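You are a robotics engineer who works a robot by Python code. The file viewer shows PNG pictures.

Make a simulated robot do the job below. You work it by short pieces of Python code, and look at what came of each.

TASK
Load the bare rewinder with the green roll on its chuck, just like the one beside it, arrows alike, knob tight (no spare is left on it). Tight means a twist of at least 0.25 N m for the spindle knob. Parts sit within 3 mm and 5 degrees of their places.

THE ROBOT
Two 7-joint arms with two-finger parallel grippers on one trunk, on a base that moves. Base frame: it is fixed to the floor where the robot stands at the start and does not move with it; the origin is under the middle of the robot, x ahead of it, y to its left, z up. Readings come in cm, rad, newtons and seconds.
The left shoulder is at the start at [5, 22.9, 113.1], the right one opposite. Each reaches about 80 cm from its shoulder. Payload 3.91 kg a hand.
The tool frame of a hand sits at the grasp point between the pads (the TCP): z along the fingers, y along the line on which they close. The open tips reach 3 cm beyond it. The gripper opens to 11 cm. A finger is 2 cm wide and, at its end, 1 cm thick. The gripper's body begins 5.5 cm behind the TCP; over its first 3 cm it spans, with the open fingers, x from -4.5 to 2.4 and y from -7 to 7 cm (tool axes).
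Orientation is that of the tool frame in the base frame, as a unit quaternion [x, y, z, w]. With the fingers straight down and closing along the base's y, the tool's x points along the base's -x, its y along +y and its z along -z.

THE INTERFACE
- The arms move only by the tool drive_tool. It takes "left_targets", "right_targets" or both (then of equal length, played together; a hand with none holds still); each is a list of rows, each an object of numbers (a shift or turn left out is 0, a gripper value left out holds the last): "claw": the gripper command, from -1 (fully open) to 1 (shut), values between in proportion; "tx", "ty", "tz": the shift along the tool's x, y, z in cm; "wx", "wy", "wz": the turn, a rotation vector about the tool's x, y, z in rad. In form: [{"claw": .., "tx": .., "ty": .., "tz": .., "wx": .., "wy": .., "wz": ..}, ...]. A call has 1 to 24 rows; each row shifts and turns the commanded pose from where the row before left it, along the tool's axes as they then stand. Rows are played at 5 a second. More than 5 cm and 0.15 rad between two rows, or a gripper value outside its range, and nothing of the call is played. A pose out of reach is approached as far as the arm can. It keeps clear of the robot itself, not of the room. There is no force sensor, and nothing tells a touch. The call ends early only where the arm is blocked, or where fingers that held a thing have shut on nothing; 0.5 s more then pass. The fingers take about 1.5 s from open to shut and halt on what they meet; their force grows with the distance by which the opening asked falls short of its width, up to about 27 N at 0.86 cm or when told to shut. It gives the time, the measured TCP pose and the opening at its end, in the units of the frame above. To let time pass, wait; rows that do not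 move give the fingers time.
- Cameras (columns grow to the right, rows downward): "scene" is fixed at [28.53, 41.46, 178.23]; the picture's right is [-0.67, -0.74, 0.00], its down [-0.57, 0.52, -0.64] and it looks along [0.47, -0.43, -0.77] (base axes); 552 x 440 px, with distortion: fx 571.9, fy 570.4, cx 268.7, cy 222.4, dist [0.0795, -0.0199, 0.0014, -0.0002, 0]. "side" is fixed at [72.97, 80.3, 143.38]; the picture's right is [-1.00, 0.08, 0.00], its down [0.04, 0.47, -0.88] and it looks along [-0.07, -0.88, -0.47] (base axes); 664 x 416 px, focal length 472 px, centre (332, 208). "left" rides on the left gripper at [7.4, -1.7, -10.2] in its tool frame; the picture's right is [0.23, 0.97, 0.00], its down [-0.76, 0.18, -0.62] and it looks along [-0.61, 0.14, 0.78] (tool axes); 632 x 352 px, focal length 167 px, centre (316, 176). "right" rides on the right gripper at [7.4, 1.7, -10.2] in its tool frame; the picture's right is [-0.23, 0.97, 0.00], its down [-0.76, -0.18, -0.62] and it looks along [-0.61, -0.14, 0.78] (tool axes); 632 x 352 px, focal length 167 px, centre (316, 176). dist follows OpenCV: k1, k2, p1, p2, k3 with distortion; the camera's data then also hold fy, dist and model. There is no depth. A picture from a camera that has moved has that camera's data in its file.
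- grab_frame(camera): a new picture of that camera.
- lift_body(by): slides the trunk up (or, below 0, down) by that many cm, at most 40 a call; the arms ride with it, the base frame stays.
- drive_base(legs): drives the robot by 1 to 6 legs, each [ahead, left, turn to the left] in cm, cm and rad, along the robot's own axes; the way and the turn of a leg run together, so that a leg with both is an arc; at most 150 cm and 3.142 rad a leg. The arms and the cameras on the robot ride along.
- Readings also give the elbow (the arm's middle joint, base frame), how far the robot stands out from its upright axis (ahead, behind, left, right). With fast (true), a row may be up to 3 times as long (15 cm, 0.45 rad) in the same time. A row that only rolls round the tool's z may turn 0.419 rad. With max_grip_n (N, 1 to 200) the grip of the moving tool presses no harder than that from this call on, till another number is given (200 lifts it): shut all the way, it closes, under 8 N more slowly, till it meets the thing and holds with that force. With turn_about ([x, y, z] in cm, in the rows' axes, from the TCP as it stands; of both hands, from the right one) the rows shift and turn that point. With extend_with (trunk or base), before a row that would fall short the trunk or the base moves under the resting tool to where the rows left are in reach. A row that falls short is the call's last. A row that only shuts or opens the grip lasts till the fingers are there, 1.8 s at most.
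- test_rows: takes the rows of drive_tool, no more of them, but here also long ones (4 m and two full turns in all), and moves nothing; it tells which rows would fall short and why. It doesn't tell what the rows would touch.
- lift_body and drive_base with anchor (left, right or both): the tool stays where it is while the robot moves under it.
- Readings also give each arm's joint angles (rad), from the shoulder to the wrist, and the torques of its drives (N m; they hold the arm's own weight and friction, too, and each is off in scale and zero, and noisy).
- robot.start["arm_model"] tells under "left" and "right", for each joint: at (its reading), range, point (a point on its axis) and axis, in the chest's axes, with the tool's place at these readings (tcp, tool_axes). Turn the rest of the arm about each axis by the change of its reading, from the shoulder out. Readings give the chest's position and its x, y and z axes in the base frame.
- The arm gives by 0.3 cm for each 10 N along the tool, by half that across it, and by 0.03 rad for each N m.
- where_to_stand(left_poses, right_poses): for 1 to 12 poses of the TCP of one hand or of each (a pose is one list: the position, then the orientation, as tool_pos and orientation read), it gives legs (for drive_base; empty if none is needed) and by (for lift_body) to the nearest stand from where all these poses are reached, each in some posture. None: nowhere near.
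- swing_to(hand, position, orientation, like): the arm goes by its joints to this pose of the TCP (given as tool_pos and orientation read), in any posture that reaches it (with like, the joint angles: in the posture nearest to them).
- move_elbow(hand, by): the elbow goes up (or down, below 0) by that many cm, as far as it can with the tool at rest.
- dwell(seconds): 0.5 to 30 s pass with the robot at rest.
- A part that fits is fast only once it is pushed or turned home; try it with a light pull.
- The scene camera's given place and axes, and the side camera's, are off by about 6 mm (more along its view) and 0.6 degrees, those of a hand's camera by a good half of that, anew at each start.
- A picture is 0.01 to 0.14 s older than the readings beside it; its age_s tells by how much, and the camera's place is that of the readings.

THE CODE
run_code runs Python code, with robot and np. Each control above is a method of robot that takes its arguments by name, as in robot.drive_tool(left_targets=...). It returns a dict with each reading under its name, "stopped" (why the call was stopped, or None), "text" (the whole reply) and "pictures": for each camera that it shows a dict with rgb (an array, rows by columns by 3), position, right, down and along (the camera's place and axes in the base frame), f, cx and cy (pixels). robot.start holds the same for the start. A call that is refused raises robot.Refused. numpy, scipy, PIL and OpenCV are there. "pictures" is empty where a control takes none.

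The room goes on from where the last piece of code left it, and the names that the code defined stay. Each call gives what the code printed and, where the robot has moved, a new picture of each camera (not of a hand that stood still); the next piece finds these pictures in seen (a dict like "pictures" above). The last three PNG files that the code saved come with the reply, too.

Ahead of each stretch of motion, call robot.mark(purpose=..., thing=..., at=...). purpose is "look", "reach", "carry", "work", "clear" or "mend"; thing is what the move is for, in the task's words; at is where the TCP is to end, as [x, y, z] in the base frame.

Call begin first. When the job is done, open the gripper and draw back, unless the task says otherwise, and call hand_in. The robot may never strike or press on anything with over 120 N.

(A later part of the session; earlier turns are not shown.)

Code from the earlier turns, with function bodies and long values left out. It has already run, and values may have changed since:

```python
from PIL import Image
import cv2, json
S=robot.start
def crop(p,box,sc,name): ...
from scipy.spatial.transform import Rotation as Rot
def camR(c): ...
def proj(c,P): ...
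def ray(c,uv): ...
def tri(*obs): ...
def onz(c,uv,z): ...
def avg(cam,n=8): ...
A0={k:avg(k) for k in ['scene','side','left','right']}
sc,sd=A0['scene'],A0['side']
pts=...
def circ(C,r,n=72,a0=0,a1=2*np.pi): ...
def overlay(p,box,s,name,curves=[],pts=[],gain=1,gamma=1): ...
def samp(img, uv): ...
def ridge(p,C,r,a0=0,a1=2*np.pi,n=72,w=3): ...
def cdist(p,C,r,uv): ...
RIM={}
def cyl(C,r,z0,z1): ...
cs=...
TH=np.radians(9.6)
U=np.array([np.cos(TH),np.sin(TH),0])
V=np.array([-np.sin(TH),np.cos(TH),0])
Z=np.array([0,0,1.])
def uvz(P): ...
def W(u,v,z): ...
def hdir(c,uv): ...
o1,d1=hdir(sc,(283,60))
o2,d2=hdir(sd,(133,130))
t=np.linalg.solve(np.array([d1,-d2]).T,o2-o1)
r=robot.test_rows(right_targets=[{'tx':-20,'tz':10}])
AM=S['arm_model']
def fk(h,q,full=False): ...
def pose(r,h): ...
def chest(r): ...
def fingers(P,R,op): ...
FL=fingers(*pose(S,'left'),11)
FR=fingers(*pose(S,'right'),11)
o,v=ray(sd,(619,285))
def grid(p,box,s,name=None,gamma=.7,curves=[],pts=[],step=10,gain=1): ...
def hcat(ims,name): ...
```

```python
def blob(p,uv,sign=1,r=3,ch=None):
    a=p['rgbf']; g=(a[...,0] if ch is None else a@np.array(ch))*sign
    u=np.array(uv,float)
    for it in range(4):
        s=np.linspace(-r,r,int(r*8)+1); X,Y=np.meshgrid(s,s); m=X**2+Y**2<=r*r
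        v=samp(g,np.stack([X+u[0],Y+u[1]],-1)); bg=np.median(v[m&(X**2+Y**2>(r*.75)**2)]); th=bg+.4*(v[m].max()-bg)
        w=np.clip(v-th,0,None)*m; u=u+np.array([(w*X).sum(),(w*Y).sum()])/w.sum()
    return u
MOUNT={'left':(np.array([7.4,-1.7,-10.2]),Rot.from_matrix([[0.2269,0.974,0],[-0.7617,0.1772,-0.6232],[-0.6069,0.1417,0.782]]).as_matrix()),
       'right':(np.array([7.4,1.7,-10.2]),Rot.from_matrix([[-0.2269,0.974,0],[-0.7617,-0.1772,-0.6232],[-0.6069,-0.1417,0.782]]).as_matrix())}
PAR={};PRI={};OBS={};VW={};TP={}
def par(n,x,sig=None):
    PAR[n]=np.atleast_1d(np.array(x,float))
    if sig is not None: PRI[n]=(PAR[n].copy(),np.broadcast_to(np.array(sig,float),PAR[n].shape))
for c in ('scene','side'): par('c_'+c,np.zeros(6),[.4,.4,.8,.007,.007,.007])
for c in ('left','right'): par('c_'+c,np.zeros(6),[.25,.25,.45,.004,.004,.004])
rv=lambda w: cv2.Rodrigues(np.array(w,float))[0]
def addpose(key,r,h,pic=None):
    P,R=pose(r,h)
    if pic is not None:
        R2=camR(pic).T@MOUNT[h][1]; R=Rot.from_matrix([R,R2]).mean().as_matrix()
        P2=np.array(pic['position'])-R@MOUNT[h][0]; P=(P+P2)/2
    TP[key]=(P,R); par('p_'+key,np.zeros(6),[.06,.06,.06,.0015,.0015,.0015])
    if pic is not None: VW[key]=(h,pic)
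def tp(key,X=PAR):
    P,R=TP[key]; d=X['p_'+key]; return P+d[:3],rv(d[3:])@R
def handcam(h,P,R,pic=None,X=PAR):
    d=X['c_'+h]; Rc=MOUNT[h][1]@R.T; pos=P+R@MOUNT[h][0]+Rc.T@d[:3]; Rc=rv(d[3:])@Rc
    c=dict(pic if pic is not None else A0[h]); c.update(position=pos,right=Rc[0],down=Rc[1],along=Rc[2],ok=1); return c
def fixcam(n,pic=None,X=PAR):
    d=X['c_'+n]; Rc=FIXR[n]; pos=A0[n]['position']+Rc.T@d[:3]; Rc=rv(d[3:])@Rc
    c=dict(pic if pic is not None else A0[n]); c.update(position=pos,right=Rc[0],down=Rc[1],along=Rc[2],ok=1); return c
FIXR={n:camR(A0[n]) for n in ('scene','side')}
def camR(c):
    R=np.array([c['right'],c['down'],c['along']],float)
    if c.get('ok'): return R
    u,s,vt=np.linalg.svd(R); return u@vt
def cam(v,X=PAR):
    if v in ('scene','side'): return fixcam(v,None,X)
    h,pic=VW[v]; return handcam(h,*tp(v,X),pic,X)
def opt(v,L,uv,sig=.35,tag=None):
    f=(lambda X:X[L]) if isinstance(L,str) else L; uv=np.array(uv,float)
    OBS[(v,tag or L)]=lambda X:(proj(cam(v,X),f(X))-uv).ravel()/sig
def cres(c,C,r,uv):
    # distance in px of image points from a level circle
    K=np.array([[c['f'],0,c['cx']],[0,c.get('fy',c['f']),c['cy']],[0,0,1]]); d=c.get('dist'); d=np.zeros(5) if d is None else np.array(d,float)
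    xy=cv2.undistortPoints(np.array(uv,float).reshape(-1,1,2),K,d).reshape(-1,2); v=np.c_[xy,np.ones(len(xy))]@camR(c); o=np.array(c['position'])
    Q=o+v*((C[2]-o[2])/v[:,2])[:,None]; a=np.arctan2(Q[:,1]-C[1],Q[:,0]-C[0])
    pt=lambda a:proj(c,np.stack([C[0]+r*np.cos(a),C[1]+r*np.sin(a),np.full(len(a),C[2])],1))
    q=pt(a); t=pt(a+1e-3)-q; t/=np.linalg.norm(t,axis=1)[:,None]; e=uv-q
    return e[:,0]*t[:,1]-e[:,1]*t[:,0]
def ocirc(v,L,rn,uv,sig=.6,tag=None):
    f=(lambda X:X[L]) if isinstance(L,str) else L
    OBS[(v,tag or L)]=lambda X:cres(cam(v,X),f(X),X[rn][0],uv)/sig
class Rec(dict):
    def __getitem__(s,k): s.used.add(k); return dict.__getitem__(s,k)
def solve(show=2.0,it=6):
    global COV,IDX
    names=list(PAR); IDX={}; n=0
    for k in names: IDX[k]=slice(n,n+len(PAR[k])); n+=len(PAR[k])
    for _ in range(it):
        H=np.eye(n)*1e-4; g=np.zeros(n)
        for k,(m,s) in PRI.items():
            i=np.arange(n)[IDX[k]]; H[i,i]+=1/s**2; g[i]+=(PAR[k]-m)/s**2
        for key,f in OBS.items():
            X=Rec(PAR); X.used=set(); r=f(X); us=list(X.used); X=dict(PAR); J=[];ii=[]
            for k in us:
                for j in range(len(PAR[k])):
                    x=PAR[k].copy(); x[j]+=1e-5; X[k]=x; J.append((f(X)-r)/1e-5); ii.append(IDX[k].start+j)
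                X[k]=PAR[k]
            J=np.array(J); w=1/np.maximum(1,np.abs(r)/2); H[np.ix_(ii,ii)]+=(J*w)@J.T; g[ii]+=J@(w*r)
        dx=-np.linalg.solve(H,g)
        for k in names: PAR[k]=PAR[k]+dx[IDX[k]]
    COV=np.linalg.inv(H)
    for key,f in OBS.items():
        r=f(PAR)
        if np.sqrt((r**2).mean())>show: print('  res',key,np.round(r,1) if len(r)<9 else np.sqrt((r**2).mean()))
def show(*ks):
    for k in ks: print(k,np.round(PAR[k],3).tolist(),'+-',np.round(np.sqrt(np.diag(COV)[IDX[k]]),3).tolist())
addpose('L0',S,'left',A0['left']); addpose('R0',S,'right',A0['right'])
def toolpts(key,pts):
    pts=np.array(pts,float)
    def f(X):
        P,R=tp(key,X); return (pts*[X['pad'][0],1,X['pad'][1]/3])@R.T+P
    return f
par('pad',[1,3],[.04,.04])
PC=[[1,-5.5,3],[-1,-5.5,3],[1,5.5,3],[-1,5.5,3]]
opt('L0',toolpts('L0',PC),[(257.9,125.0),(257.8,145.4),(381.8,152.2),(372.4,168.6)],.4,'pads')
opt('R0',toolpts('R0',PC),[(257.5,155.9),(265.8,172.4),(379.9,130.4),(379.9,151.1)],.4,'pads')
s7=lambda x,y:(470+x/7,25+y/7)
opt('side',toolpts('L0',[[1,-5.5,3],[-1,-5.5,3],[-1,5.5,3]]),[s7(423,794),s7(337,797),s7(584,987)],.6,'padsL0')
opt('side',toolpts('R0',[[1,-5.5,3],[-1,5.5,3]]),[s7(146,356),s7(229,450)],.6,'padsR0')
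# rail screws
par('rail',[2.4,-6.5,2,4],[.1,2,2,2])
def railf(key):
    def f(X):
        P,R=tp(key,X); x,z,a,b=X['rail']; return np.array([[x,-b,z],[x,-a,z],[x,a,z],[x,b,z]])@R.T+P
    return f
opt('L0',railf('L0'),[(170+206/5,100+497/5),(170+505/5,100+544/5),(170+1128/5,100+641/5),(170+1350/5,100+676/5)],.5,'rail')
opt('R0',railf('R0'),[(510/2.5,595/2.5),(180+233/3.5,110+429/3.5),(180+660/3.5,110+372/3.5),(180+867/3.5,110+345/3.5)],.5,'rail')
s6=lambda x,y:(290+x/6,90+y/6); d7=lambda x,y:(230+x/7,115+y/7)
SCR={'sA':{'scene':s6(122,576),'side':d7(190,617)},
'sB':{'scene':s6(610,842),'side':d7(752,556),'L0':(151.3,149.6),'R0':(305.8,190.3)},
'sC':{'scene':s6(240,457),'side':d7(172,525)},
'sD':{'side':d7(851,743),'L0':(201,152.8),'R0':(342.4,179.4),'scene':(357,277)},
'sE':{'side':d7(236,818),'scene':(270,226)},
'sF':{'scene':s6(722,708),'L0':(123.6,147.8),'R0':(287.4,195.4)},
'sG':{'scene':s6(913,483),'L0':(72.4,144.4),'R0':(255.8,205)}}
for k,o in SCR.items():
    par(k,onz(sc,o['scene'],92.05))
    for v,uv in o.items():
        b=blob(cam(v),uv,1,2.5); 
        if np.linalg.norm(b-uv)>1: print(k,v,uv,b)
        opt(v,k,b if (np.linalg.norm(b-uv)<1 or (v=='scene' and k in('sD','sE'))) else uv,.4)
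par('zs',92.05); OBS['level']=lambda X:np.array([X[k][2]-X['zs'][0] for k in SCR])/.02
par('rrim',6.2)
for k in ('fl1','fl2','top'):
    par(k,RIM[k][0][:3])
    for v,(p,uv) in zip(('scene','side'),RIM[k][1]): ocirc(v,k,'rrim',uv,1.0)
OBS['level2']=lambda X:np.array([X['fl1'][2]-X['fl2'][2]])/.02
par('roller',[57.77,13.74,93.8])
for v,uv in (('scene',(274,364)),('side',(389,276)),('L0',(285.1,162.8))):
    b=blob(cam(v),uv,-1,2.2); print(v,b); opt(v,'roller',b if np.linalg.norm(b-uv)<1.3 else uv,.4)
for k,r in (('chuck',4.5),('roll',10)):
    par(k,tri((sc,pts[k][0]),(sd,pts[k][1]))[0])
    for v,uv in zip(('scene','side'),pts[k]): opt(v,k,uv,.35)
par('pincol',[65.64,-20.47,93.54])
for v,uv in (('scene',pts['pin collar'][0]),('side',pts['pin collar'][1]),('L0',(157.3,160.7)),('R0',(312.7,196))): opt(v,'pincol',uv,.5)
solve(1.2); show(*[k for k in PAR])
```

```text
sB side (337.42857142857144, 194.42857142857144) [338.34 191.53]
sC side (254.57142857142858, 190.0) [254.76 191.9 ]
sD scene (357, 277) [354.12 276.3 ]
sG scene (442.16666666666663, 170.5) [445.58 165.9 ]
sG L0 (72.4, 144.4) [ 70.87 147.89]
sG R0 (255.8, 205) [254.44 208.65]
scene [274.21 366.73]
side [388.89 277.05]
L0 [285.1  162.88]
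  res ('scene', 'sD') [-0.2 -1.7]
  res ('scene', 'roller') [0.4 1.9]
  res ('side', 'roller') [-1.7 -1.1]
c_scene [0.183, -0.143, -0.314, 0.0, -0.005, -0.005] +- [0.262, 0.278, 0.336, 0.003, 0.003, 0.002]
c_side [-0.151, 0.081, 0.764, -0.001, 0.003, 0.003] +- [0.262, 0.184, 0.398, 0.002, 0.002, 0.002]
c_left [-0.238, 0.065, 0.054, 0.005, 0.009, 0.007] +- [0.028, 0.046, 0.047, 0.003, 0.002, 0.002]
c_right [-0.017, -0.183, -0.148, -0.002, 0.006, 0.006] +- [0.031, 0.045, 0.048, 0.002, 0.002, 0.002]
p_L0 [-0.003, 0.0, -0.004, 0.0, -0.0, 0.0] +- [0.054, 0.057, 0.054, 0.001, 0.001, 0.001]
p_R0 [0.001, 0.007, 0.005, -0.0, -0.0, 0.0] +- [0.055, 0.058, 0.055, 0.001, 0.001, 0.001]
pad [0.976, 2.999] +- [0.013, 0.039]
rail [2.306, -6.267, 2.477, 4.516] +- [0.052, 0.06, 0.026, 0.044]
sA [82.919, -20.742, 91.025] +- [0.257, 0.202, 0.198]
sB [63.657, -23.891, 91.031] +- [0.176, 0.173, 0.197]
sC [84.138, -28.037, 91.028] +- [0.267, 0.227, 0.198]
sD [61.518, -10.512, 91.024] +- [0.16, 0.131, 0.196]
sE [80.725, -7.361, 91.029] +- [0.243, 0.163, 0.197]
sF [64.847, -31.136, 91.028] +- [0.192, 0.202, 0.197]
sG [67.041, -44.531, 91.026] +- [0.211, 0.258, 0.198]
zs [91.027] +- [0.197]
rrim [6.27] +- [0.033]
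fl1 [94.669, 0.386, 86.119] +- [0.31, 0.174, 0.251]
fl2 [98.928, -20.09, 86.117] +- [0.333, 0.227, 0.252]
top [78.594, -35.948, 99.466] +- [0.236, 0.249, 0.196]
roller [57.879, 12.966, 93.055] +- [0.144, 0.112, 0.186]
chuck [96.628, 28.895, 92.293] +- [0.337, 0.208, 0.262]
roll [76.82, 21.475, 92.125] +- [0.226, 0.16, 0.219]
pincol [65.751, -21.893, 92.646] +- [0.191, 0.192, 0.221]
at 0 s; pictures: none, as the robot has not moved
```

```python
d=PAR['sD']-PAR['sG']; d2=PAR['sA']-PAR['sB']; print(np.degrees(np.arctan2(d[1],d[0]))-90,np.degrees(np.arctan2(d2[1],d2[0])))
TH=np.radians(9.25); U=np.array([np.cos(TH),np.sin(TH),0]); V=np.array([-np.sin(TH),np.cos(TH),0])
for k in ('fl1','fl2','top','roller','chuck','roll','pincol'): print(k,uvz(PAR[k]))
for k in ('spindle top','spindle base','knob','pin top','knob s','roller s'):
    P,e=tri((cam('scene'),pts[k][0]),(cam('side'),pts[k][1])); print(k,P,uvz(P),round(e[0],2))
print('edge',uvz(onz(cam('scene'),(477,190),85.95)),uvz(onz(cam('scene'),(290,439),85.95)),uvz(onz(cam('scene'),(281,94),85.95)))
o1,d1=hdir(cam('scene'),(283,60)); o2,d2=hdir(cam('side'),(133,130)); t=np.linalg.solve(np.array([d1,-d2]).T,o2-o1); print('wall corner',uvz([*(o1+t[0]*d1),0]))
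Rz=lambda deg: Rot.from_euler('z',deg,degrees=True).as_matrix()
def Rtop(az,pitch):
    "fingers pitched toward azimuth az, camera (tool x) on that far side"
    p=np.radians(pitch); x=np.array([np.cos(p),0,np.sin(p)]); z=np.array([np.sin(p),0,-np.cos(p)])
    return Rz(az)@np.array([x,np.cross(z,x),z]).T
claw=lambda op: float(np.clip(1-2*op/11,-1,1))
CMD={h:TP[k] for h,k in (('left','L0'),('right','R0'))}; LAST=S
from scipy.special import comb
def curve(start,ctrl,R1=None,rot=None,v=4.2,w=.14,n=None,rspan=(0,1),ease=.25):
    "Bezier from start through control points; returns poses"
    P0,R0=start; C=np.array([P0]+[np.array(c,float) for c in ctrl]); m=len(C)-1
    s=np.linspace(0,1,400); B=np.array([comb(m,i)*s**i*(1-s)**(m-i) for i in range(m+1)]).T@C
    L=np.r_[0,np.cumsum(np.linalg.norm(np.diff(B,axis=0),axis=1))]; f=L/L[-1] if L[-1]>1e-6 else s
    if rot is None:
        wv=Rot.from_matrix((R0 if R1 is None else R1)@R0.T).as_rotvec(); rot=lambda a:rv(wv*a)@R0
    a=np.clip((f-rspan[0])/(rspan[1]-rspan[0]),0,1); Rs=Rot.from_matrix([rot(x) for x in a])
    dw=(Rs[1:]*Rs[:-1].inv()).magnitude(); T=np.r_[0,np.cumsum(np.maximum(np.diff(L)/v,dw/w)+1e-9)]
    def prof(n):
        k=(np.arange(n)+.5); e=max(min(ease*n,2.5),.5); sp=np.minimum(1,np.minimum(k,n-k)/e); return sp
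    if n is None:
        n=1
        while prof(n).sum()/prof(n).max()<T[-1]: n+=1
    sp=prof(n); tt=np.cumsum(sp)/sp.sum()*T[-1]
    return [(np.array([np.interp(x,T,B[:,j]) for j in range(3)]),rot(np.interp(x,T,a))) for x in tt]
def rows(start,poses,ops=None):
    P,R=start; out=[]
    for i,(Q,Rq) in enumerate(poses):
        t=R.T@(Q-P); w=Rot.from_matrix(R.T@Rq).as_rotvec(); r={k:round(float(x),5) for k,x in zip(('tx','ty','tz','wx','wy','wz'),[*t,*w]) if abs(x)>1e-5}
        o=ops[i] if isinstance(ops,(list,np.ndarray)) else ops
        if o is not None: r['claw']=claw(o)
        if not r: r={'tx':0.0}
        out.append(r); P,R=Q,Rq
    return out
def report(r,hs=('left','right')):
    print('t',r['t'],'stopped',r['stopped'],'chest',r['chest position'],'out',r['stands out'])
    for h in hs:
        P,R=pose(r,h); print(' ',h,'P',P,'uvz',uvz(P),'dP',P-CMD[h][0],'dR(deg)',np.degrees(Rot.from_matrix(R@CMD[h][1].T).as_rotvec()),'open',r[h+'_opening'])
        print('    q',r[h+'_joint angles'],'elbow uvz',uvz(r[h+'_elbow']),'tau',r[h+'_joint torques'])
def go(left=None,right=None,lo=None,ro=None,quiet=False,**kw):
    global LAST
    job={h:(list(p),o) for h,p,o in (('left',left,lo),('right',right,ro)) if p is not None}
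    n=max(len(p) for p,o in job.values()); RW={}
    for h,(p,o) in job.items():
        if isinstance(o,(list,np.ndarray)): o=list(o)+[o[-1]]*(n-len(o))
        p+= [p[-1]]*(n-len(p)); RW[h]=rows(CMD[h],p,o)
    for i in range(0,n,24):
        r=robot.drive_tool(**{h+'_targets':RW[h][i:i+24] for h in job},**kw); LAST=r
        for h in job: CMD[h]=job[h][0][min(i+24,n)-1]
        if r['stopped']: print(r['text']); break
    if not quiet or r['stopped']: report(r,list(job))
    return r
def ikstep(h,q,P,R,qref=None,k=0.0,it=30):
    q=np.array(q,float); rg=np.array(AM[h]['range'])
    for _ in range(it):
        p,r,pt,ax=fk(h,q,True); J=np.vstack([np.cross(ax,p-pt).T/30,ax.T]); e=np.r_[(P-p)/30,Rot.from_matrix(R@r.T).as_rotvec()]
        Ji=J.T@np.linalg.inv(J@J.T+1e-4*np.eye(6)); dq=Ji@e
        if qref is not None: dq+=(np.eye(7)-Ji@J)@(k*(qref-q))
        q=np.clip(q+np.clip(dq,-.3,.3),rg[:,0],rg[:,1])
    return q,np.linalg.norm(e),pt[3]
G_ROLLER=np.array([0,0,1.5])
R1=Rtop(30,30); Pg=PAR['roller']-[0,0,1.5]-R1@G_ROLLER; Ppre=Pg+[0,0,6.0]
R0_=CMD['right'][1]
rot=lambda a: Rtop(180-150*a,30*a)
path=curve(CMD['right'],[[46,-8,120],Ppre+[-1,-2,7],Ppre],rot=rot,w=.135)
print(len(path),robot.test_rows(right_targets=rows(CMD['right'],path))['text'])
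q=S['right_joint angles']; C0,RC=chest(S)
for P,R in path:
    q,e,el=ikstep('right',q,P-C0,R); print(P,q,round(e,3),el+C0)
hcat([grid(sc,(260,355,290,395),14),grid(sd,(375,268,405,315),14)],'a.png')
```

```text
9.220993805624019 9.28282384170525
fl1 [ 93.5  -14.84  86.12]
fl2 [ 94.41 -35.73  86.12]
top [ 71.79 -48.11  99.47]
roller [59.21  3.49 93.05]
chuck [100.02  12.99  92.29]
roll [79.27  8.85 92.12]
pincol [ 61.38 -32.18  92.65]
spindle top [ 75.26 -15.16 101.26] [ 71.85 -27.06 101.26] 0.0
spindle base [ 75.23 -15.27  91.5 ] [ 71.8  -27.17  91.5 ] 0.02
knob [99.18 22.69 88.27] [101.54   6.45  88.27] 0.05
pin top [ 65.75 -21.83  99.43] [ 61.39 -32.12  99.43] 0.04
knob s [ 78.54 -35.71 103.37] [ 71.77 -47.87 103.37] 0.03
roller s [ 69.05 -42.4   99.76] [ 61.34 -52.94  99.76] 0.07
edge [ 51.76 -59.19  85.95] [51.61  9.13 85.95] [105.8  -59.57  85.95]
wall corner [107.88 -62.9    0.  ]
23 every row is in reach
[ 33.24 -12.58 123.57] [ 2.17  0.59 -1.31  1.75 -0.9   2.01 -1.73] 0.0 [ 26.78 -38.49 128.8 ]
[ 34.38 -12.11 123.2 ] [ 2.17  0.57 -1.34  1.71 -0.92  2.   -1.69] 0.0 [ 27.16 -37.96 128.78]
[ 36.21 -11.2  122.49] [ 2.16  0.54 -1.39  1.65 -0.94  1.97 -1.61] 0.0 [ 27.81 -37.01 128.73]
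[ 37.93 -10.17 121.7 ] [ 2.14  0.5  -1.43  1.59 -0.95  1.95 -1.52] 0.0 [ 28.47 -36.02 128.61]
[ 39.55  -9.06 120.82] [ 2.13  0.47 -1.46  1.53 -0.96  1.91 -1.44] 0.0 [ 29.12 -35.03 128.43]
[ 41.09  -7.87 119.88] [ 2.11  0.43 -1.5   1.48 -0.96  1.87 -1.35] 0.0 [ 29.75 -34.04 128.18]
[ 42.55  -6.63 118.89] [ 2.09  0.4  -1.52  1.42 -0.97  1.83 -1.26] 0.0 [ 30.34 -33.08 127.87]
[ 43.94  -5.35 117.85] [ 2.08  0.37 -1.55  1.38 -0.97  1.78 -1.16] 0.0 [ 30.9  -32.16 127.5 ]
[ 45.26  -4.03 116.77] [ 2.06  0.34 -1.57  1.34 -0.97  1.73 -1.06] 0.0 [ 31.41 -31.29 127.09]
[ 46.52  -2.69 115.65] [ 2.04  0.31 -1.6   1.3  -0.98  1.67 -0.96] 0.0 [ 31.89 -30.47 126.65]
[ 47.72  -1.32 114.5 ] [ 2.02  0.29 -1.62  1.28 -0.99  1.61 -0.85] 0.0 [ 32.31 -29.7  126.2 ]
[ 48.88   0.06 113.3 ] [ 2.    0.26 -1.64  1.25 -1.    1.54 -0.74] 0.0 [ 32.7  -28.95 125.75]
[ 49.98   1.44 112.08] [ 1.99  0.24 -1.66  1.24 -1.01  1.47 -0.63] 0.0 [ 33.04 -28.22 125.31]
[ 51.03   2.84 110.81] [ 1.97  0.21 -1.69  1.23 -1.04  1.39 -0.51] 0.0 [ 33.35 -27.47 124.91]
[ 52.04   4.23 109.51] [ 1.96  0.19 -1.71  1.22 -1.06  1.31 -0.38] 0.0 [ 33.61 -26.66 124.54]
[ 53.     5.61 108.16] [ 1.95  0.16 -1.75  1.21 -1.09  1.23 -0.25] 0.0 [ 33.84 -25.76 124.23]
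[ 53.91   6.98 106.77] [ 1.94  0.12 -1.79  1.21 -1.13  1.15 -0.1 ] 0.0 [ 34.02 -24.71 123.97]
[ 54.77   8.33 105.31] [ 1.94  0.08 -1.83  1.2  -1.17  1.08  0.05] 0.0 [ 34.15 -23.49 123.76]
[ 55.56   9.63 103.79] [ 1.93  0.04 -1.88  1.18 -1.22  1.01  0.22] 0.0 [ 34.22 -22.05 123.56]
[ 56.28  10.86 102.17] [ 1.93 -0.02 -1.94  1.16 -1.27  0.95  0.39] 0.0 [ 34.21 -20.39 123.34]
[ 56.89  11.94 100.41] [ 1.93 -0.08 -2.    1.14 -1.32  0.9   0.58] 0.0 [ 34.1  -18.56 123.03]
[57.16 12.46 99.26] [ 1.92 -0.12 -2.04  1.13 -1.36  0.87  0.7 ] 0.0 [ 33.99 -17.45 122.8 ]
[57.23 12.59 98.85] [ 1.92 -0.13 -2.05  1.13 -1.37  0.86  0.74] 0.0 [ 33.95 -17.1  122.72]
at 0 s; pictures: scene, side, a.png
```

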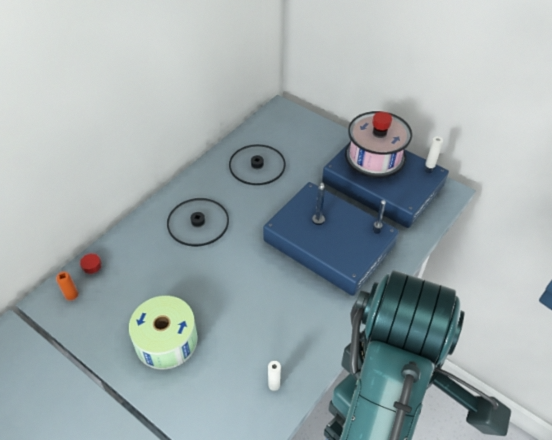

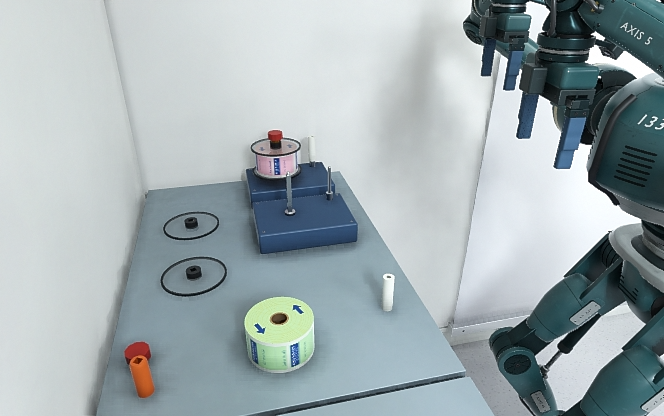

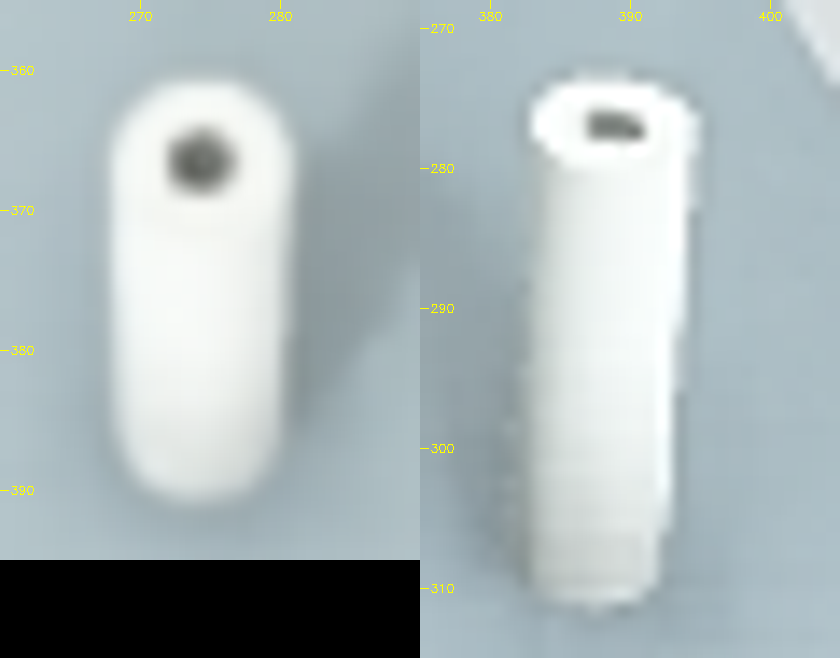

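```python
opt('scene','roller',(274.3,366.6),.35); opt('side','roller',(388.85,277.0),.35); solve(1.2); show('roller','c_scene','c_side','zs')
Pg=PAR['roller']-[0,0,1.5]-R1@G_ROLLER; Ppre=Pg+[0,0,6.0]
path=curve(CMD['right'],[[52,-11,119],Ppre+[0,-3,7],Ppre],rot=rot,w=.135)
robot.mark(purpose='reach',thing='white guide roller',at=Pg.round(1).tolist())
r=go(right=path,ro=np.linspace(11,4.6,len(path)))
def snap(key,h,n=12,r=None):
    pic=avg(h,n); addpose(key,r or LAST,h,pic); return pic
snap('R1','right')
overlay(cam('R1'),(0,0,632,352),2.5,'a.png',fingers(*tp('R1'),r['right_opening'])+cyl(PAR['roller'],.95,85.95,PAR['roller'][2])+cyl(PAR['roll'],5.5,85.95,PAR['roll'][2]),[PAR[k] for k in SCR]);
```

```text
roller [57.834, 13.021, 92.971] +- [0.142, 0.111, 0.183]
c_scene [0.104, -0.17, 0.075, -0.0, -0.006, -0.007] +- [0.259, 0.278, 0.332, 0.003, 0.003, 0.002]
c_side [-0.23, -0.052, 0.618, 0.001, 0.002, 0.002] +- [0.262, 0.184, 0.398, 0.002, 0.002, 0.002]
zs [90.965] +- [0.197]
t 5.1 stopped None chest [-0.03, 0.04, 113.14] out [60.9, 29.5, 48.3, 29.5]
  right P [57.35 12.67 98.7 ] uvz [58.64  3.29 98.7 ] dP [ 0.17  0.02 -0.07] dR(deg) [-0.02 -0.12 -0.25] open 4.59
    q [2.014, -0.199, -2.225, 1.117, -1.148, 0.752, 0.693] elbow uvz [ 29.94 -20.31 125.07] tau [13.32, 2.22, 3.23, -4.37, -0.17, -0.4, -0.19]
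at 5 s; pictures: scene, right, side, a.png
```

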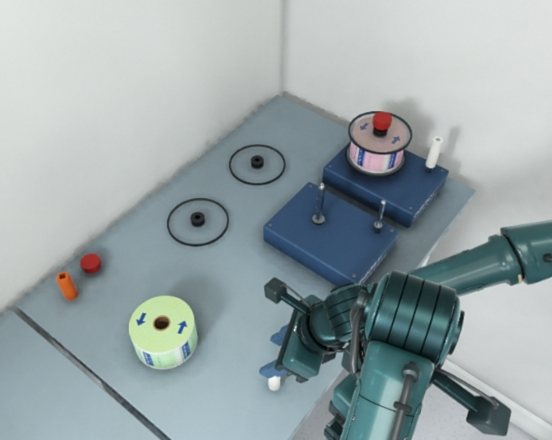

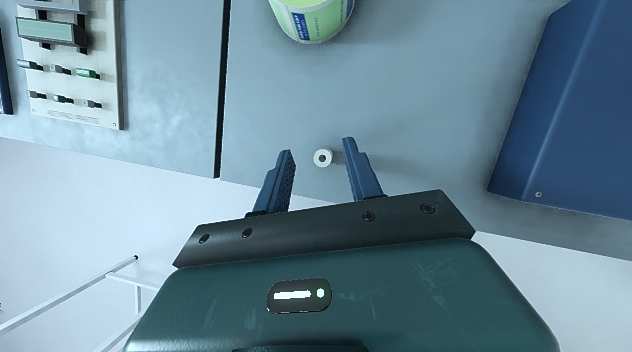

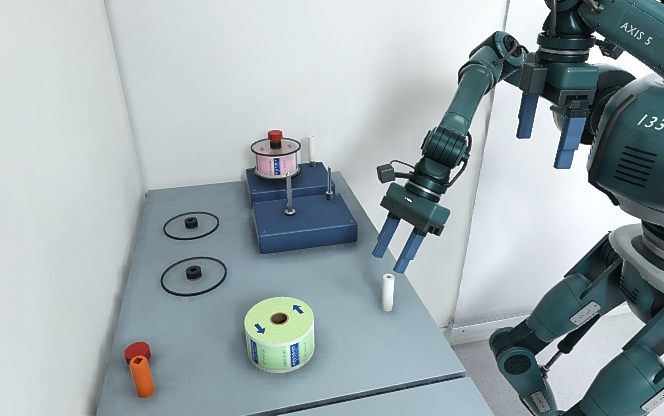

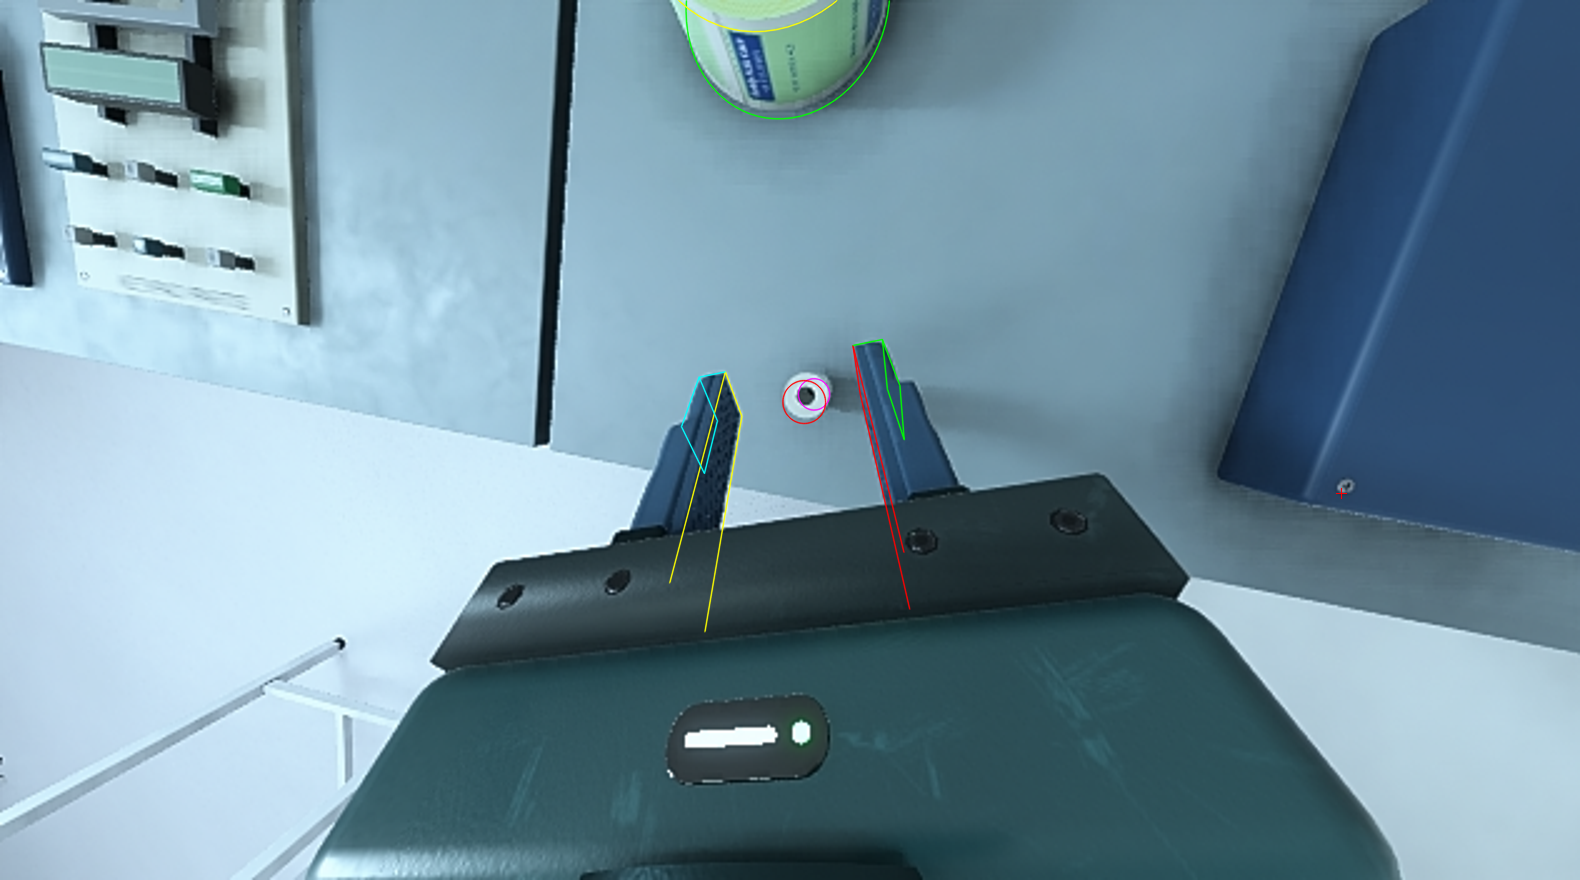

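```python
c=cam('R1')
b=blob(c,(322.6,158.2),-1,6.5); print(b); opt('R1','roller',b,.3)
b=blob(c,(538.2,194.4),1,6); print(b); opt('R1','sD',(538.3,194.4),.6)
sd1=avg('side',4); sc1=avg('scene',4)
solve(1.2); show('roller','c_right','zs','p_R1')
F=fingers(*tp('R1'),4.6)
hcat([grid(fixcam('side',sd1),(365,225,425,285),10,curves=F[::2]),grid(fixcam('scene',sc1),(250,320,310,395),8,curves=F),grid(cam('R1'),(275,125,365,185),8,curves=F[::2]+cyl(PAR['roller'],1,85.95,PAR['roller'][2]))],'a.png')
```

```text
[322.49 158.28]
[537.81 194.51]
roller [58.063, 13.038, 92.84] +- [0.062, 0.059, 0.136]
c_right [-0.003, -0.21, -0.154, 0.0, 0.007, 0.005] +- [0.029, 0.044, 0.047, 0.002, 0.002, 0.002]
zs [90.851] +- [0.156]
p_R1 [-0.043, 0.004, -0.008, 0.0, 0.0, -0.0] +- [0.056, 0.054, 0.056, 0.001, 0.001, 0.001]
at 5 s; pictures: a.png
```

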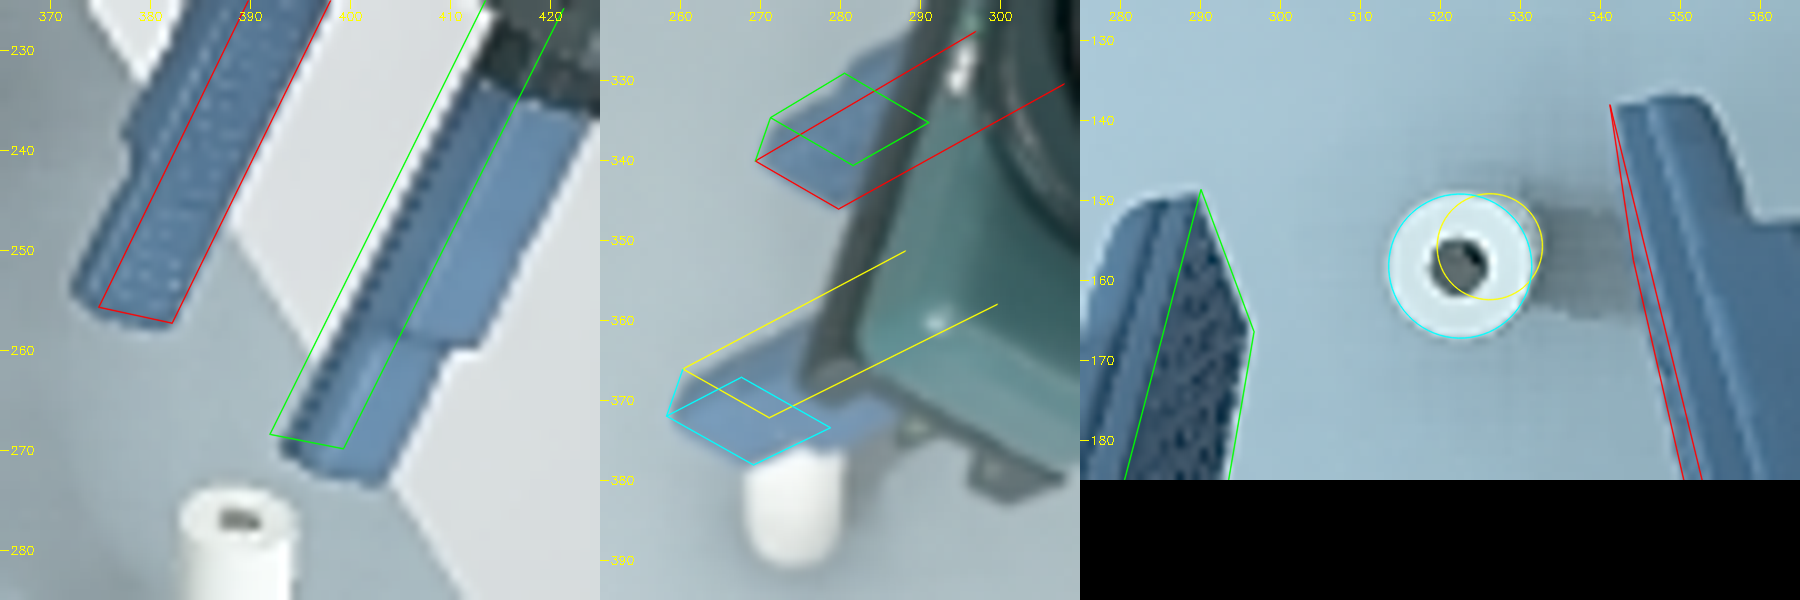

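```python
opt('R1',toolpts('R1',[[1,-2.3,3],[-1,-2.3,3],[1,2.3,3]]),[(289.9,149.4),(296.3,166.2),(341.4,138.2)],.4,'pads')
opt('side',toolpts('R1',[[-1,2.3,3]]),[(382.3,258.1)],.5,'padsR1')
opt('scene',toolpts('R1',[[1,2.3,3],[1,-2.3,3]]),[(269.2,340.3),(260.2,366.0)],.5,'padsR1')
solve(1.2,3)
def tocmd(h,key,P,R=None):
    "command pose that brings the true tool to P,R, given the estimate at view key (taken at the present pose)"
    Pe,Re=tp(key); Pc,Rc=CMD[h]
    return np.array(P)+Pc-Pe,(Rc if R is None else R@Re.T@Rc)
print(tp('R1')[0]-CMD['right'][0],np.degrees(Rot.from_matrix(tp('R1')[1]@CMD['right'][1].T).as_rotvec()))
Pg=PAR['roller']-[0,0,1.5]-R1@G_ROLLER
Pc,_=tocmd('right','R1',Pg)
path=curve(CMD['right'],[Pc],v=2.0)
r=go(right=path+[path[-1]],ro=[4.6]*(len(path)-2)+[4.0,3.4,0],max_grip_n=15)
snap('R2','right'); c=cam('R2')
hcat([grid(c,(275,125,365,200),9,curves=fingers(*tp('R2'),r['right_opening'])[::2]+cyl(PAR['roller'],1,85.85,PAR['roller'][2])),grid(fixcam('side',avg('side',2)),(360,250,420,320),10,curves=cyl(PAR['roller'],1,85.85,PAR['roller'][2]))],'a.png')
```

```text
[0.13 0.03 0.02] [-0.07 -0.05 -0.3 ]
t 7.8 stopped None chest [-0.03, 0.03, 113.1] out [61.0, 29.5, 48.3, 29.5]
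  right P [57.41 12.5  92.65] uvz [58.67  3.11 92.65] dP [ 0.13 -0.13 -0.02] dR(deg) [-0.33  0.06 -0.21] open 1.94
    q [1.831, -0.166, -2.147, 1.108, -1.422, 0.761, 0.796] elbow uvz [ 31.52 -21.49 119.94] tau [13.87, 1.72, 4.68, -2.77, -0.25, -0.28, -0.12]
at 8 s; pictures: scene, right, side, a.png
```

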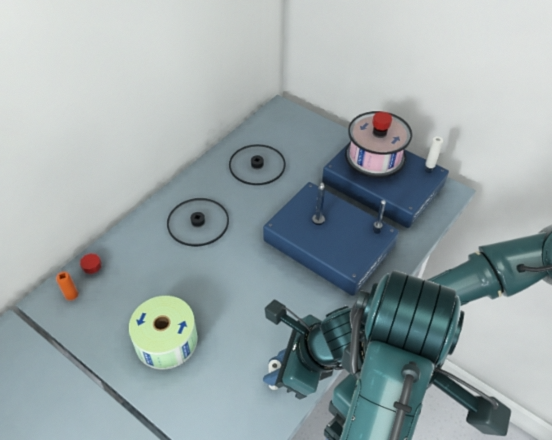

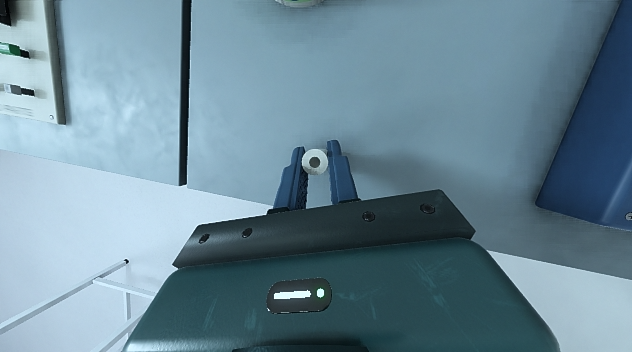

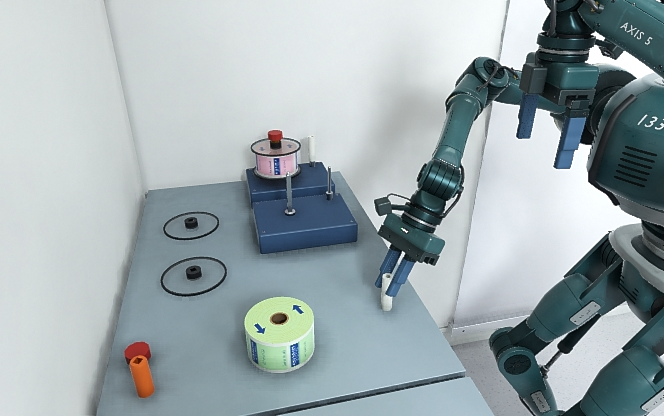

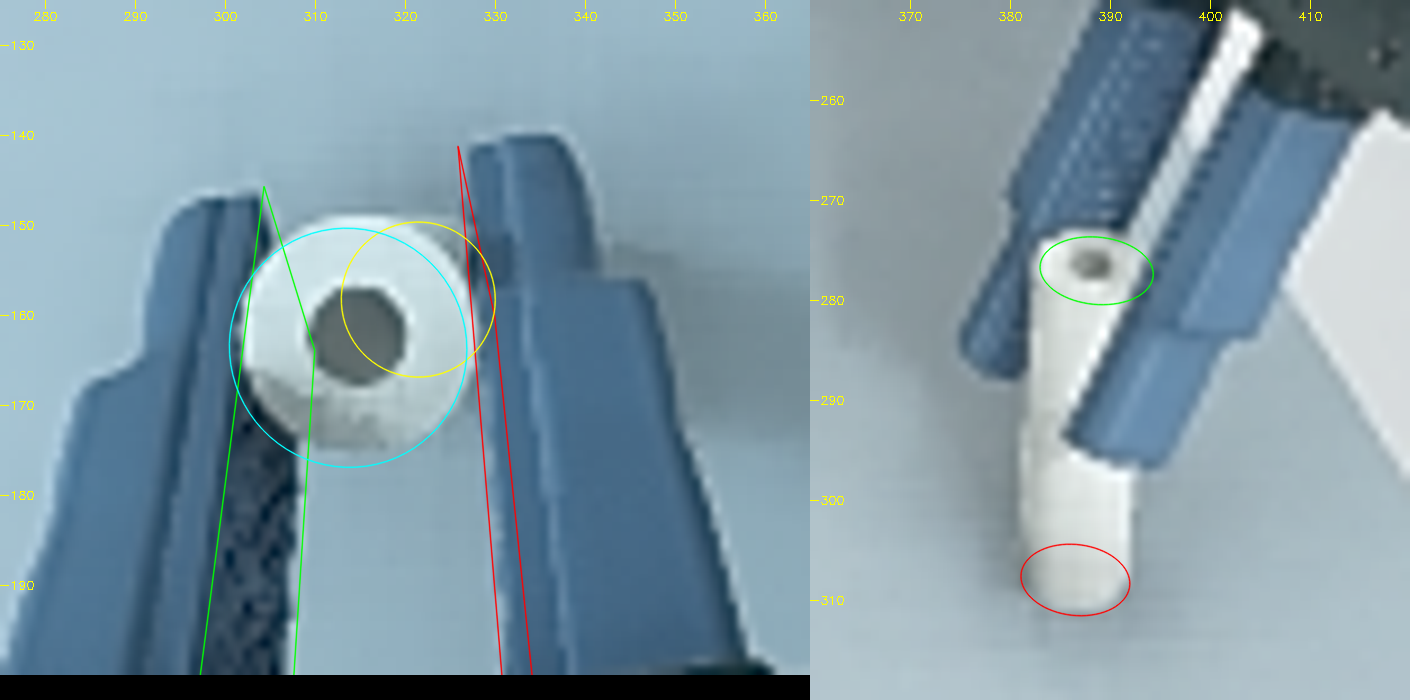

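```python
P2,R2=tp('R2'); b=blob(c,(314.6,162.3),-1,9); top=onz(c,b,PAR['roller'][2]); print(b,top,PAR['roller'])
ROLLER_top=R2.T@(top-P2); ROLLER_bot=R2.T@(top-[0,0,7]-P2); print(ROLLER_top,ROLLER_bot)
pin=tri((cam('scene'),pts['pin top'][0]),(cam('side'),pts['pin top'][1]))[0]; print(pin,PAR['pincol'])
Rp=Rtop(9.25,30)
Ph=pin+[0,0,1.5]-2.2*U-Rp@ROLLER_bot
P0=CMD['right'][0]
path=curve(CMD['right'],[P0+[0,0,14],P0+[0,-6,19],Ph-3*U+[0,5,2],Ph],Rp,v=4.2)
robot.mark(purpose='carry',thing='white guide roller',at=(PAR['pincol']-Rp@ROLLER_bot).round(1).tolist())
r=go(right=path)
snap('R3','right'); c=cam('R3'); P3,R3=tp('R3'); sd1=avg('side',4); sc1=avg('scene',4)
cs=[circ(P3+R3@ROLLER_top,1),circ(P3+R3@ROLLER_bot,1),circ(pin,.35),circ(PAR['pincol'],.8)]
hcat([grid(c,(275,105,365,200),8,curves=cs),grid(fixcam('side',sd1),(310,115,370,205),9,curves=cs),grid(fixcam('scene',sc1),(360,150,420,240),9,curves=cs)],'a.png')
grid(c,(120,0,460,240),4,'b.png',pts=[PAR[k] for k in SCR],step=20);
```

```text
[314.76 162.37] [58.19 12.98 92.89] [58.05 13.03 92.89]
[ 0.88 -0.01  0.23] [-2.6  -0.04  6.3 ]
[ 66.03 -21.96  99.39] [ 66.06 -22.03  92.56]
t 11.0 stopped None chest [-0.03, 0.03, 113.11] out [66.0, 29.5, 48.3, 46.7]
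  right P [ 62.91 -22.73 107.68] uvz [ 58.44 -32.55 107.68] dP [-0.06 -0.24  0.03] dR(deg) [-0.19 -0.26 -0.04] open 1.94
    q [2.152, 0.609, -2.166, 1.375, -1.323, 0.984, 0.524] elbow uvz [ 20.93 -43.25 126.55] tau [14.09, -2.35, 5.81, -2.79, -0.39, -0.44, -0.08]
at 11 s; pictures: scene, right, side, a.png, b.png
```

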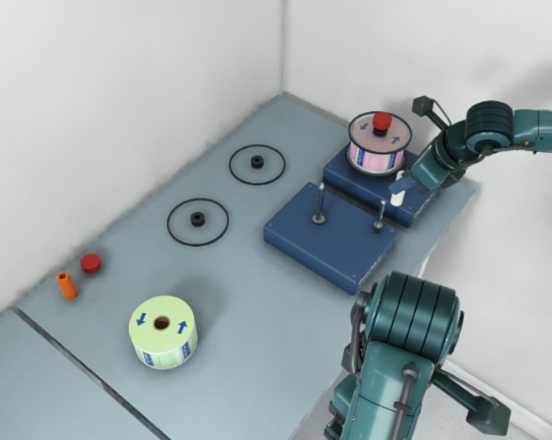

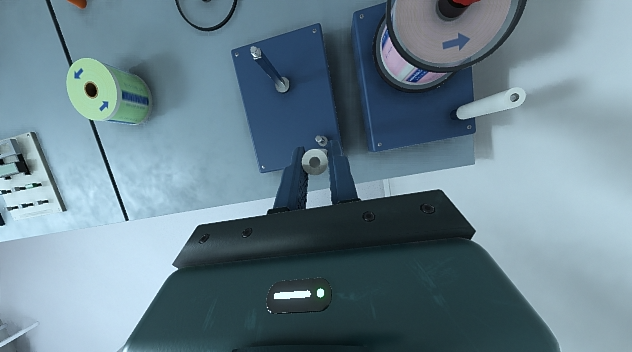

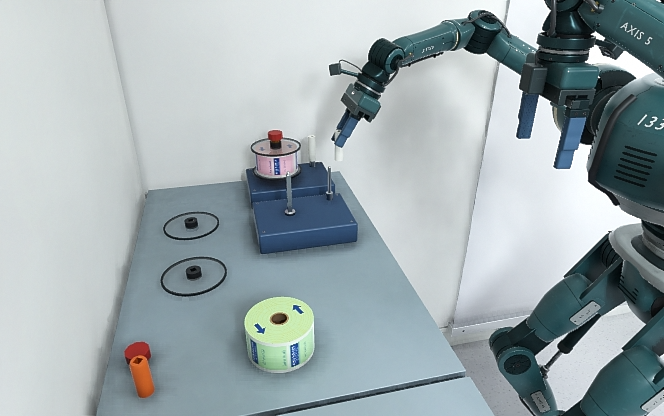

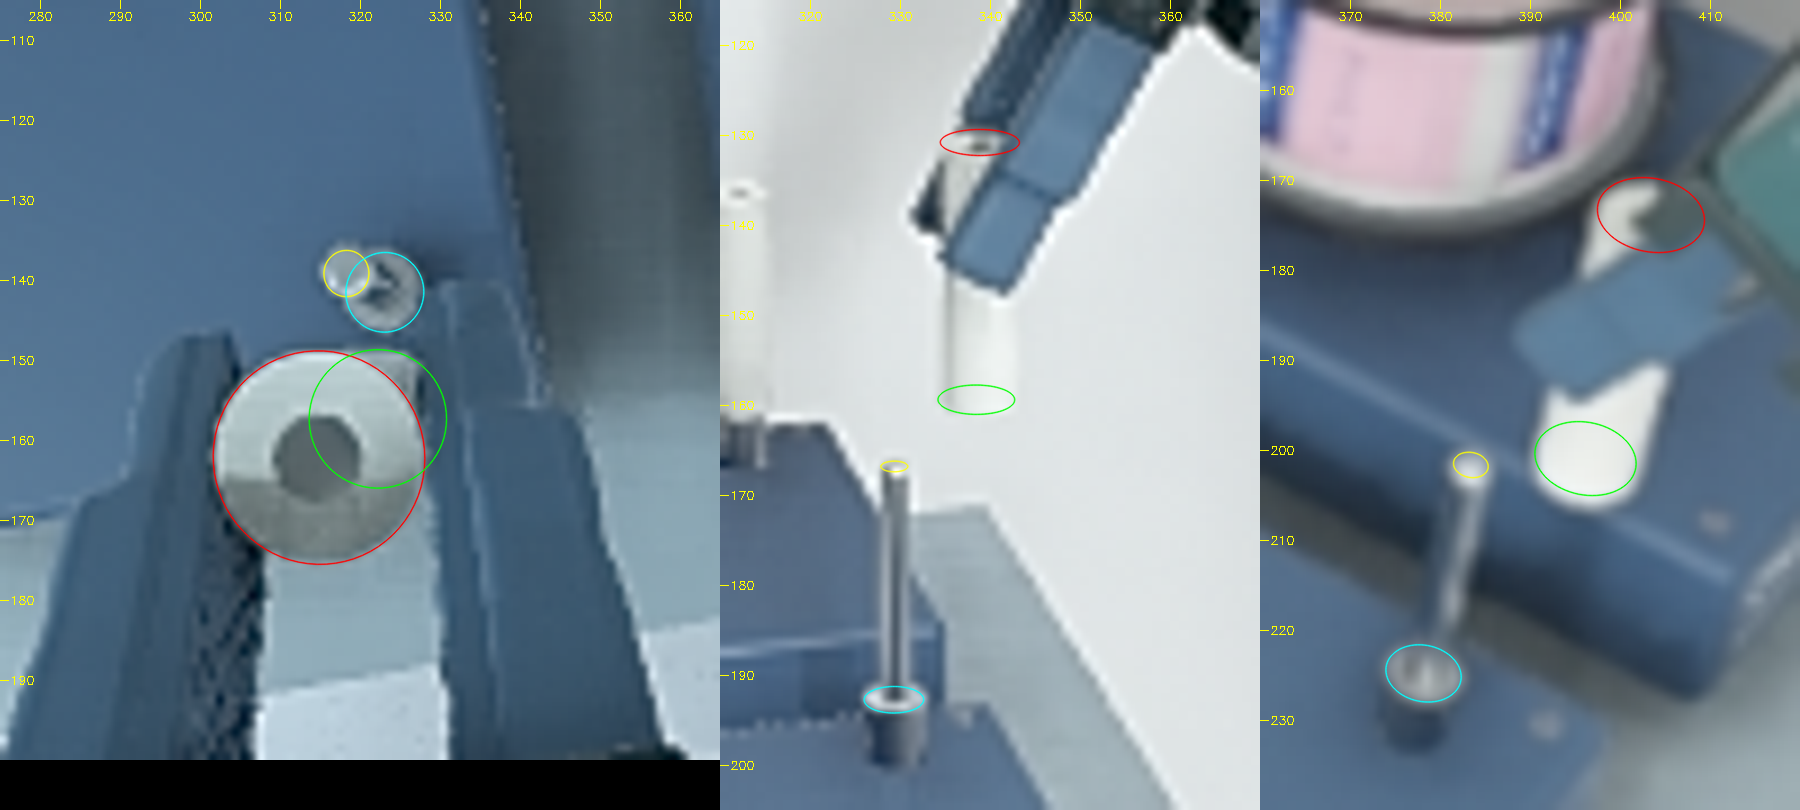

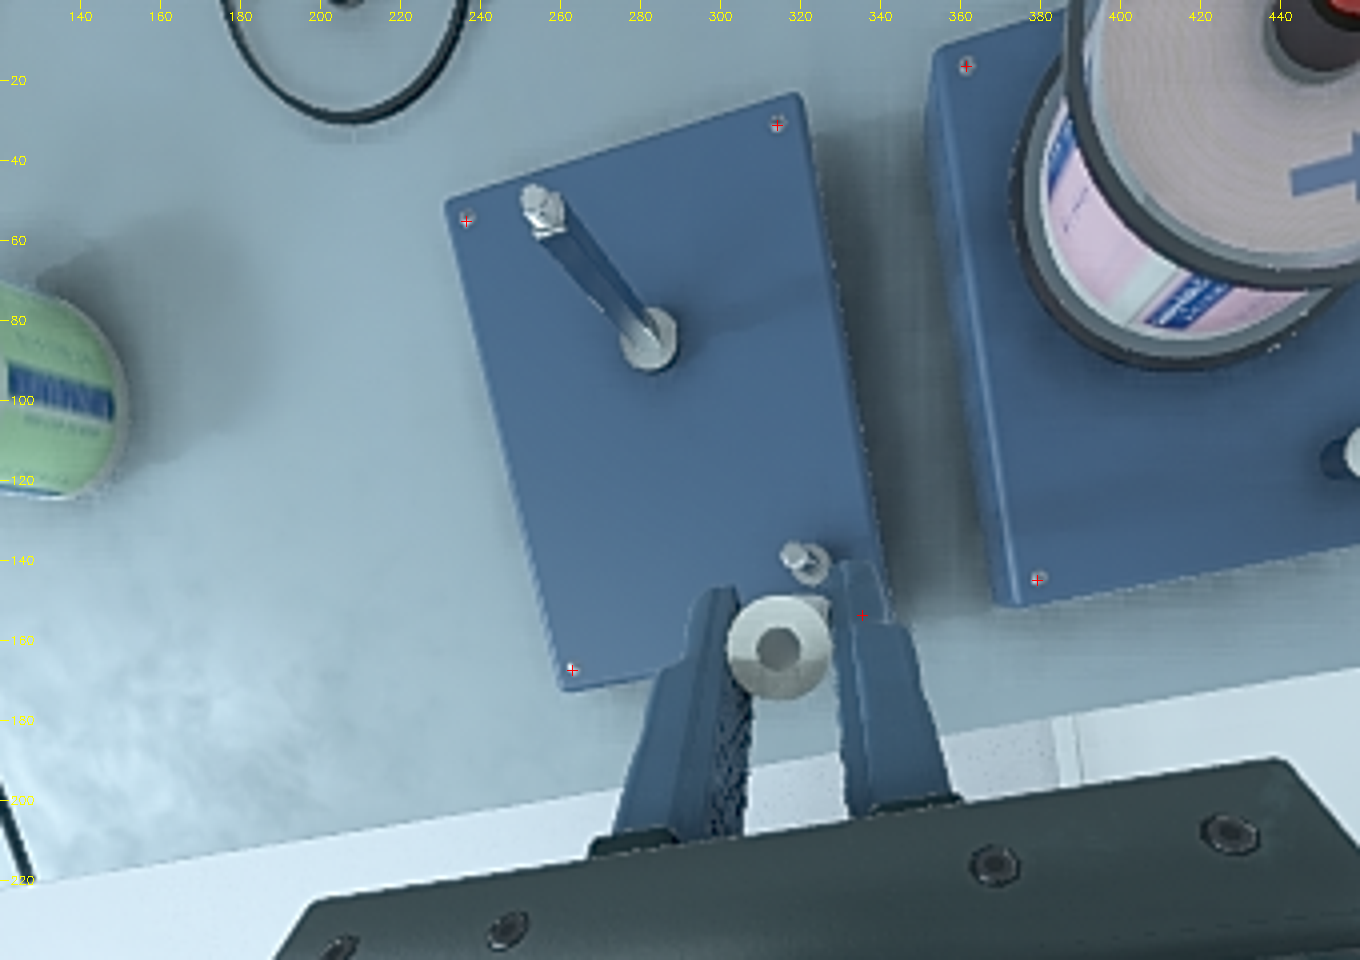

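```python
c=cam('R3')
for k in ('sA','sC','sD','sE','sF','sG'):
    u0=proj(c,PAR[k])[0]; b=blob(c,u0,1,3.6); print(k,b-u0); opt('R3',k,b,.3)
u0=proj(c,PAR['roll'])[0]; b=blob(c,u0,-1,11,ch=[0,1,0]); print('roll',b-u0); opt('R3','roll',b,.4)
opt('R3','pincol',(322.7,140.8),.4)
par('zpin',99.3); pinf=lambda X:np.array([X['pincol'][0],X['pincol'][1],X['zpin'][0]])
opt('R3',pinf,(318.2,138.6),.4,'pintop'); opt('scene',pinf,pts['pin top'][0],.5,'pintop'); opt('side',pinf,(329.4,167),.5,'pintop')
par('sp',[75.5,-15.4,91.4]); opt('R3','sp',(282.4,84.7),.5); opt('scene','sp',(318.7,219.0),.4); opt('side','sp',(290.1,211.7),.4)
solve(1.3,4); show('sp','pincol','zpin','zs','p_R3','c_right','roller','fl1','fl2','roll')
c=cam('R3'); P3,R3=tp('R3')
def sq(C,a,yaw): return np.array(C)+np.array([[1,1,0],[-1,1,0],[-1,-1,0],[1,-1,0],[1,1,0]])*a/2@Rz(yaw).T
def bar(C,a,yaw,z0,z1):
    s0=sq([C[0],C[1],z0],a,yaw); s1=sq([C[0],C[1],z1],a,yaw); return [s0,s1]+[np.array([s0[i],s1[i]]) for i in range(4)]
SP=PAR['sp']
hcat([grid(c,(242,38,298,100),14,gamma=.8),grid(c,(242,38,298,100),14,gamma=.8,curves=bar(SP,1.0,9.25,SP[2],100.4)+[circ(SP,1.25)])],'a.png')
cs=[circ(P3+R3@ROLLER_top,1),circ(P3+R3@ROLLER_bot,1),circ(pinf(PAR),.3),circ(PAR['pincol'],.8)]
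hcat([grid(c,(298,130,338,180),14,curves=cs,gamma=1),grid(fixcam('side',sd1),(322,125,352,175),14,curves=cs,gamma=3),grid(fixcam('scene',sc1),(375,165,415,215),14,curves=cs,gamma=2.2)],'b.png')
```

```text
sA [-0.2   0.45]
sC [-0.33  0.19]
sD [-0.4 -0.6]
sE [-0.15  0.28]
sF [-0.53 -0.07]
sG [-0.27 -0.3 ]
roll [-1.33 -0.47]
sp [75.607, -15.409, 91.355] +- [0.084, 0.084, 0.119]
pincol [66.091, -21.982, 92.569] +- [0.062, 0.062, 0.115]
zpin [99.356] +- [0.12]
zs [90.903] +- [0.087]
p_R3 [-0.027, -0.02, 0.009, -0.0, -0.0, 0.0] +- [0.051, 0.054, 0.053, 0.001, 0.001, 0.001]
c_right [-0.013, -0.213, -0.153, 0.001, 0.006, 0.005] +- [0.023, 0.038, 0.045, 0.002, 0.001, 0.001]
roller [58.06, 13.049, 92.906] +- [0.054, 0.057, 0.101]
fl1 [95.207, 0.167, 85.958] +- [0.112, 0.115, 0.136]
fl2 [99.463, -20.39, 85.958] +- [0.124, 0.138, 0.136]
roll [77.228, 21.403, 92.047] +- [0.087, 0.092, 0.101]
at 11 s; pictures: a.png, b.png
```

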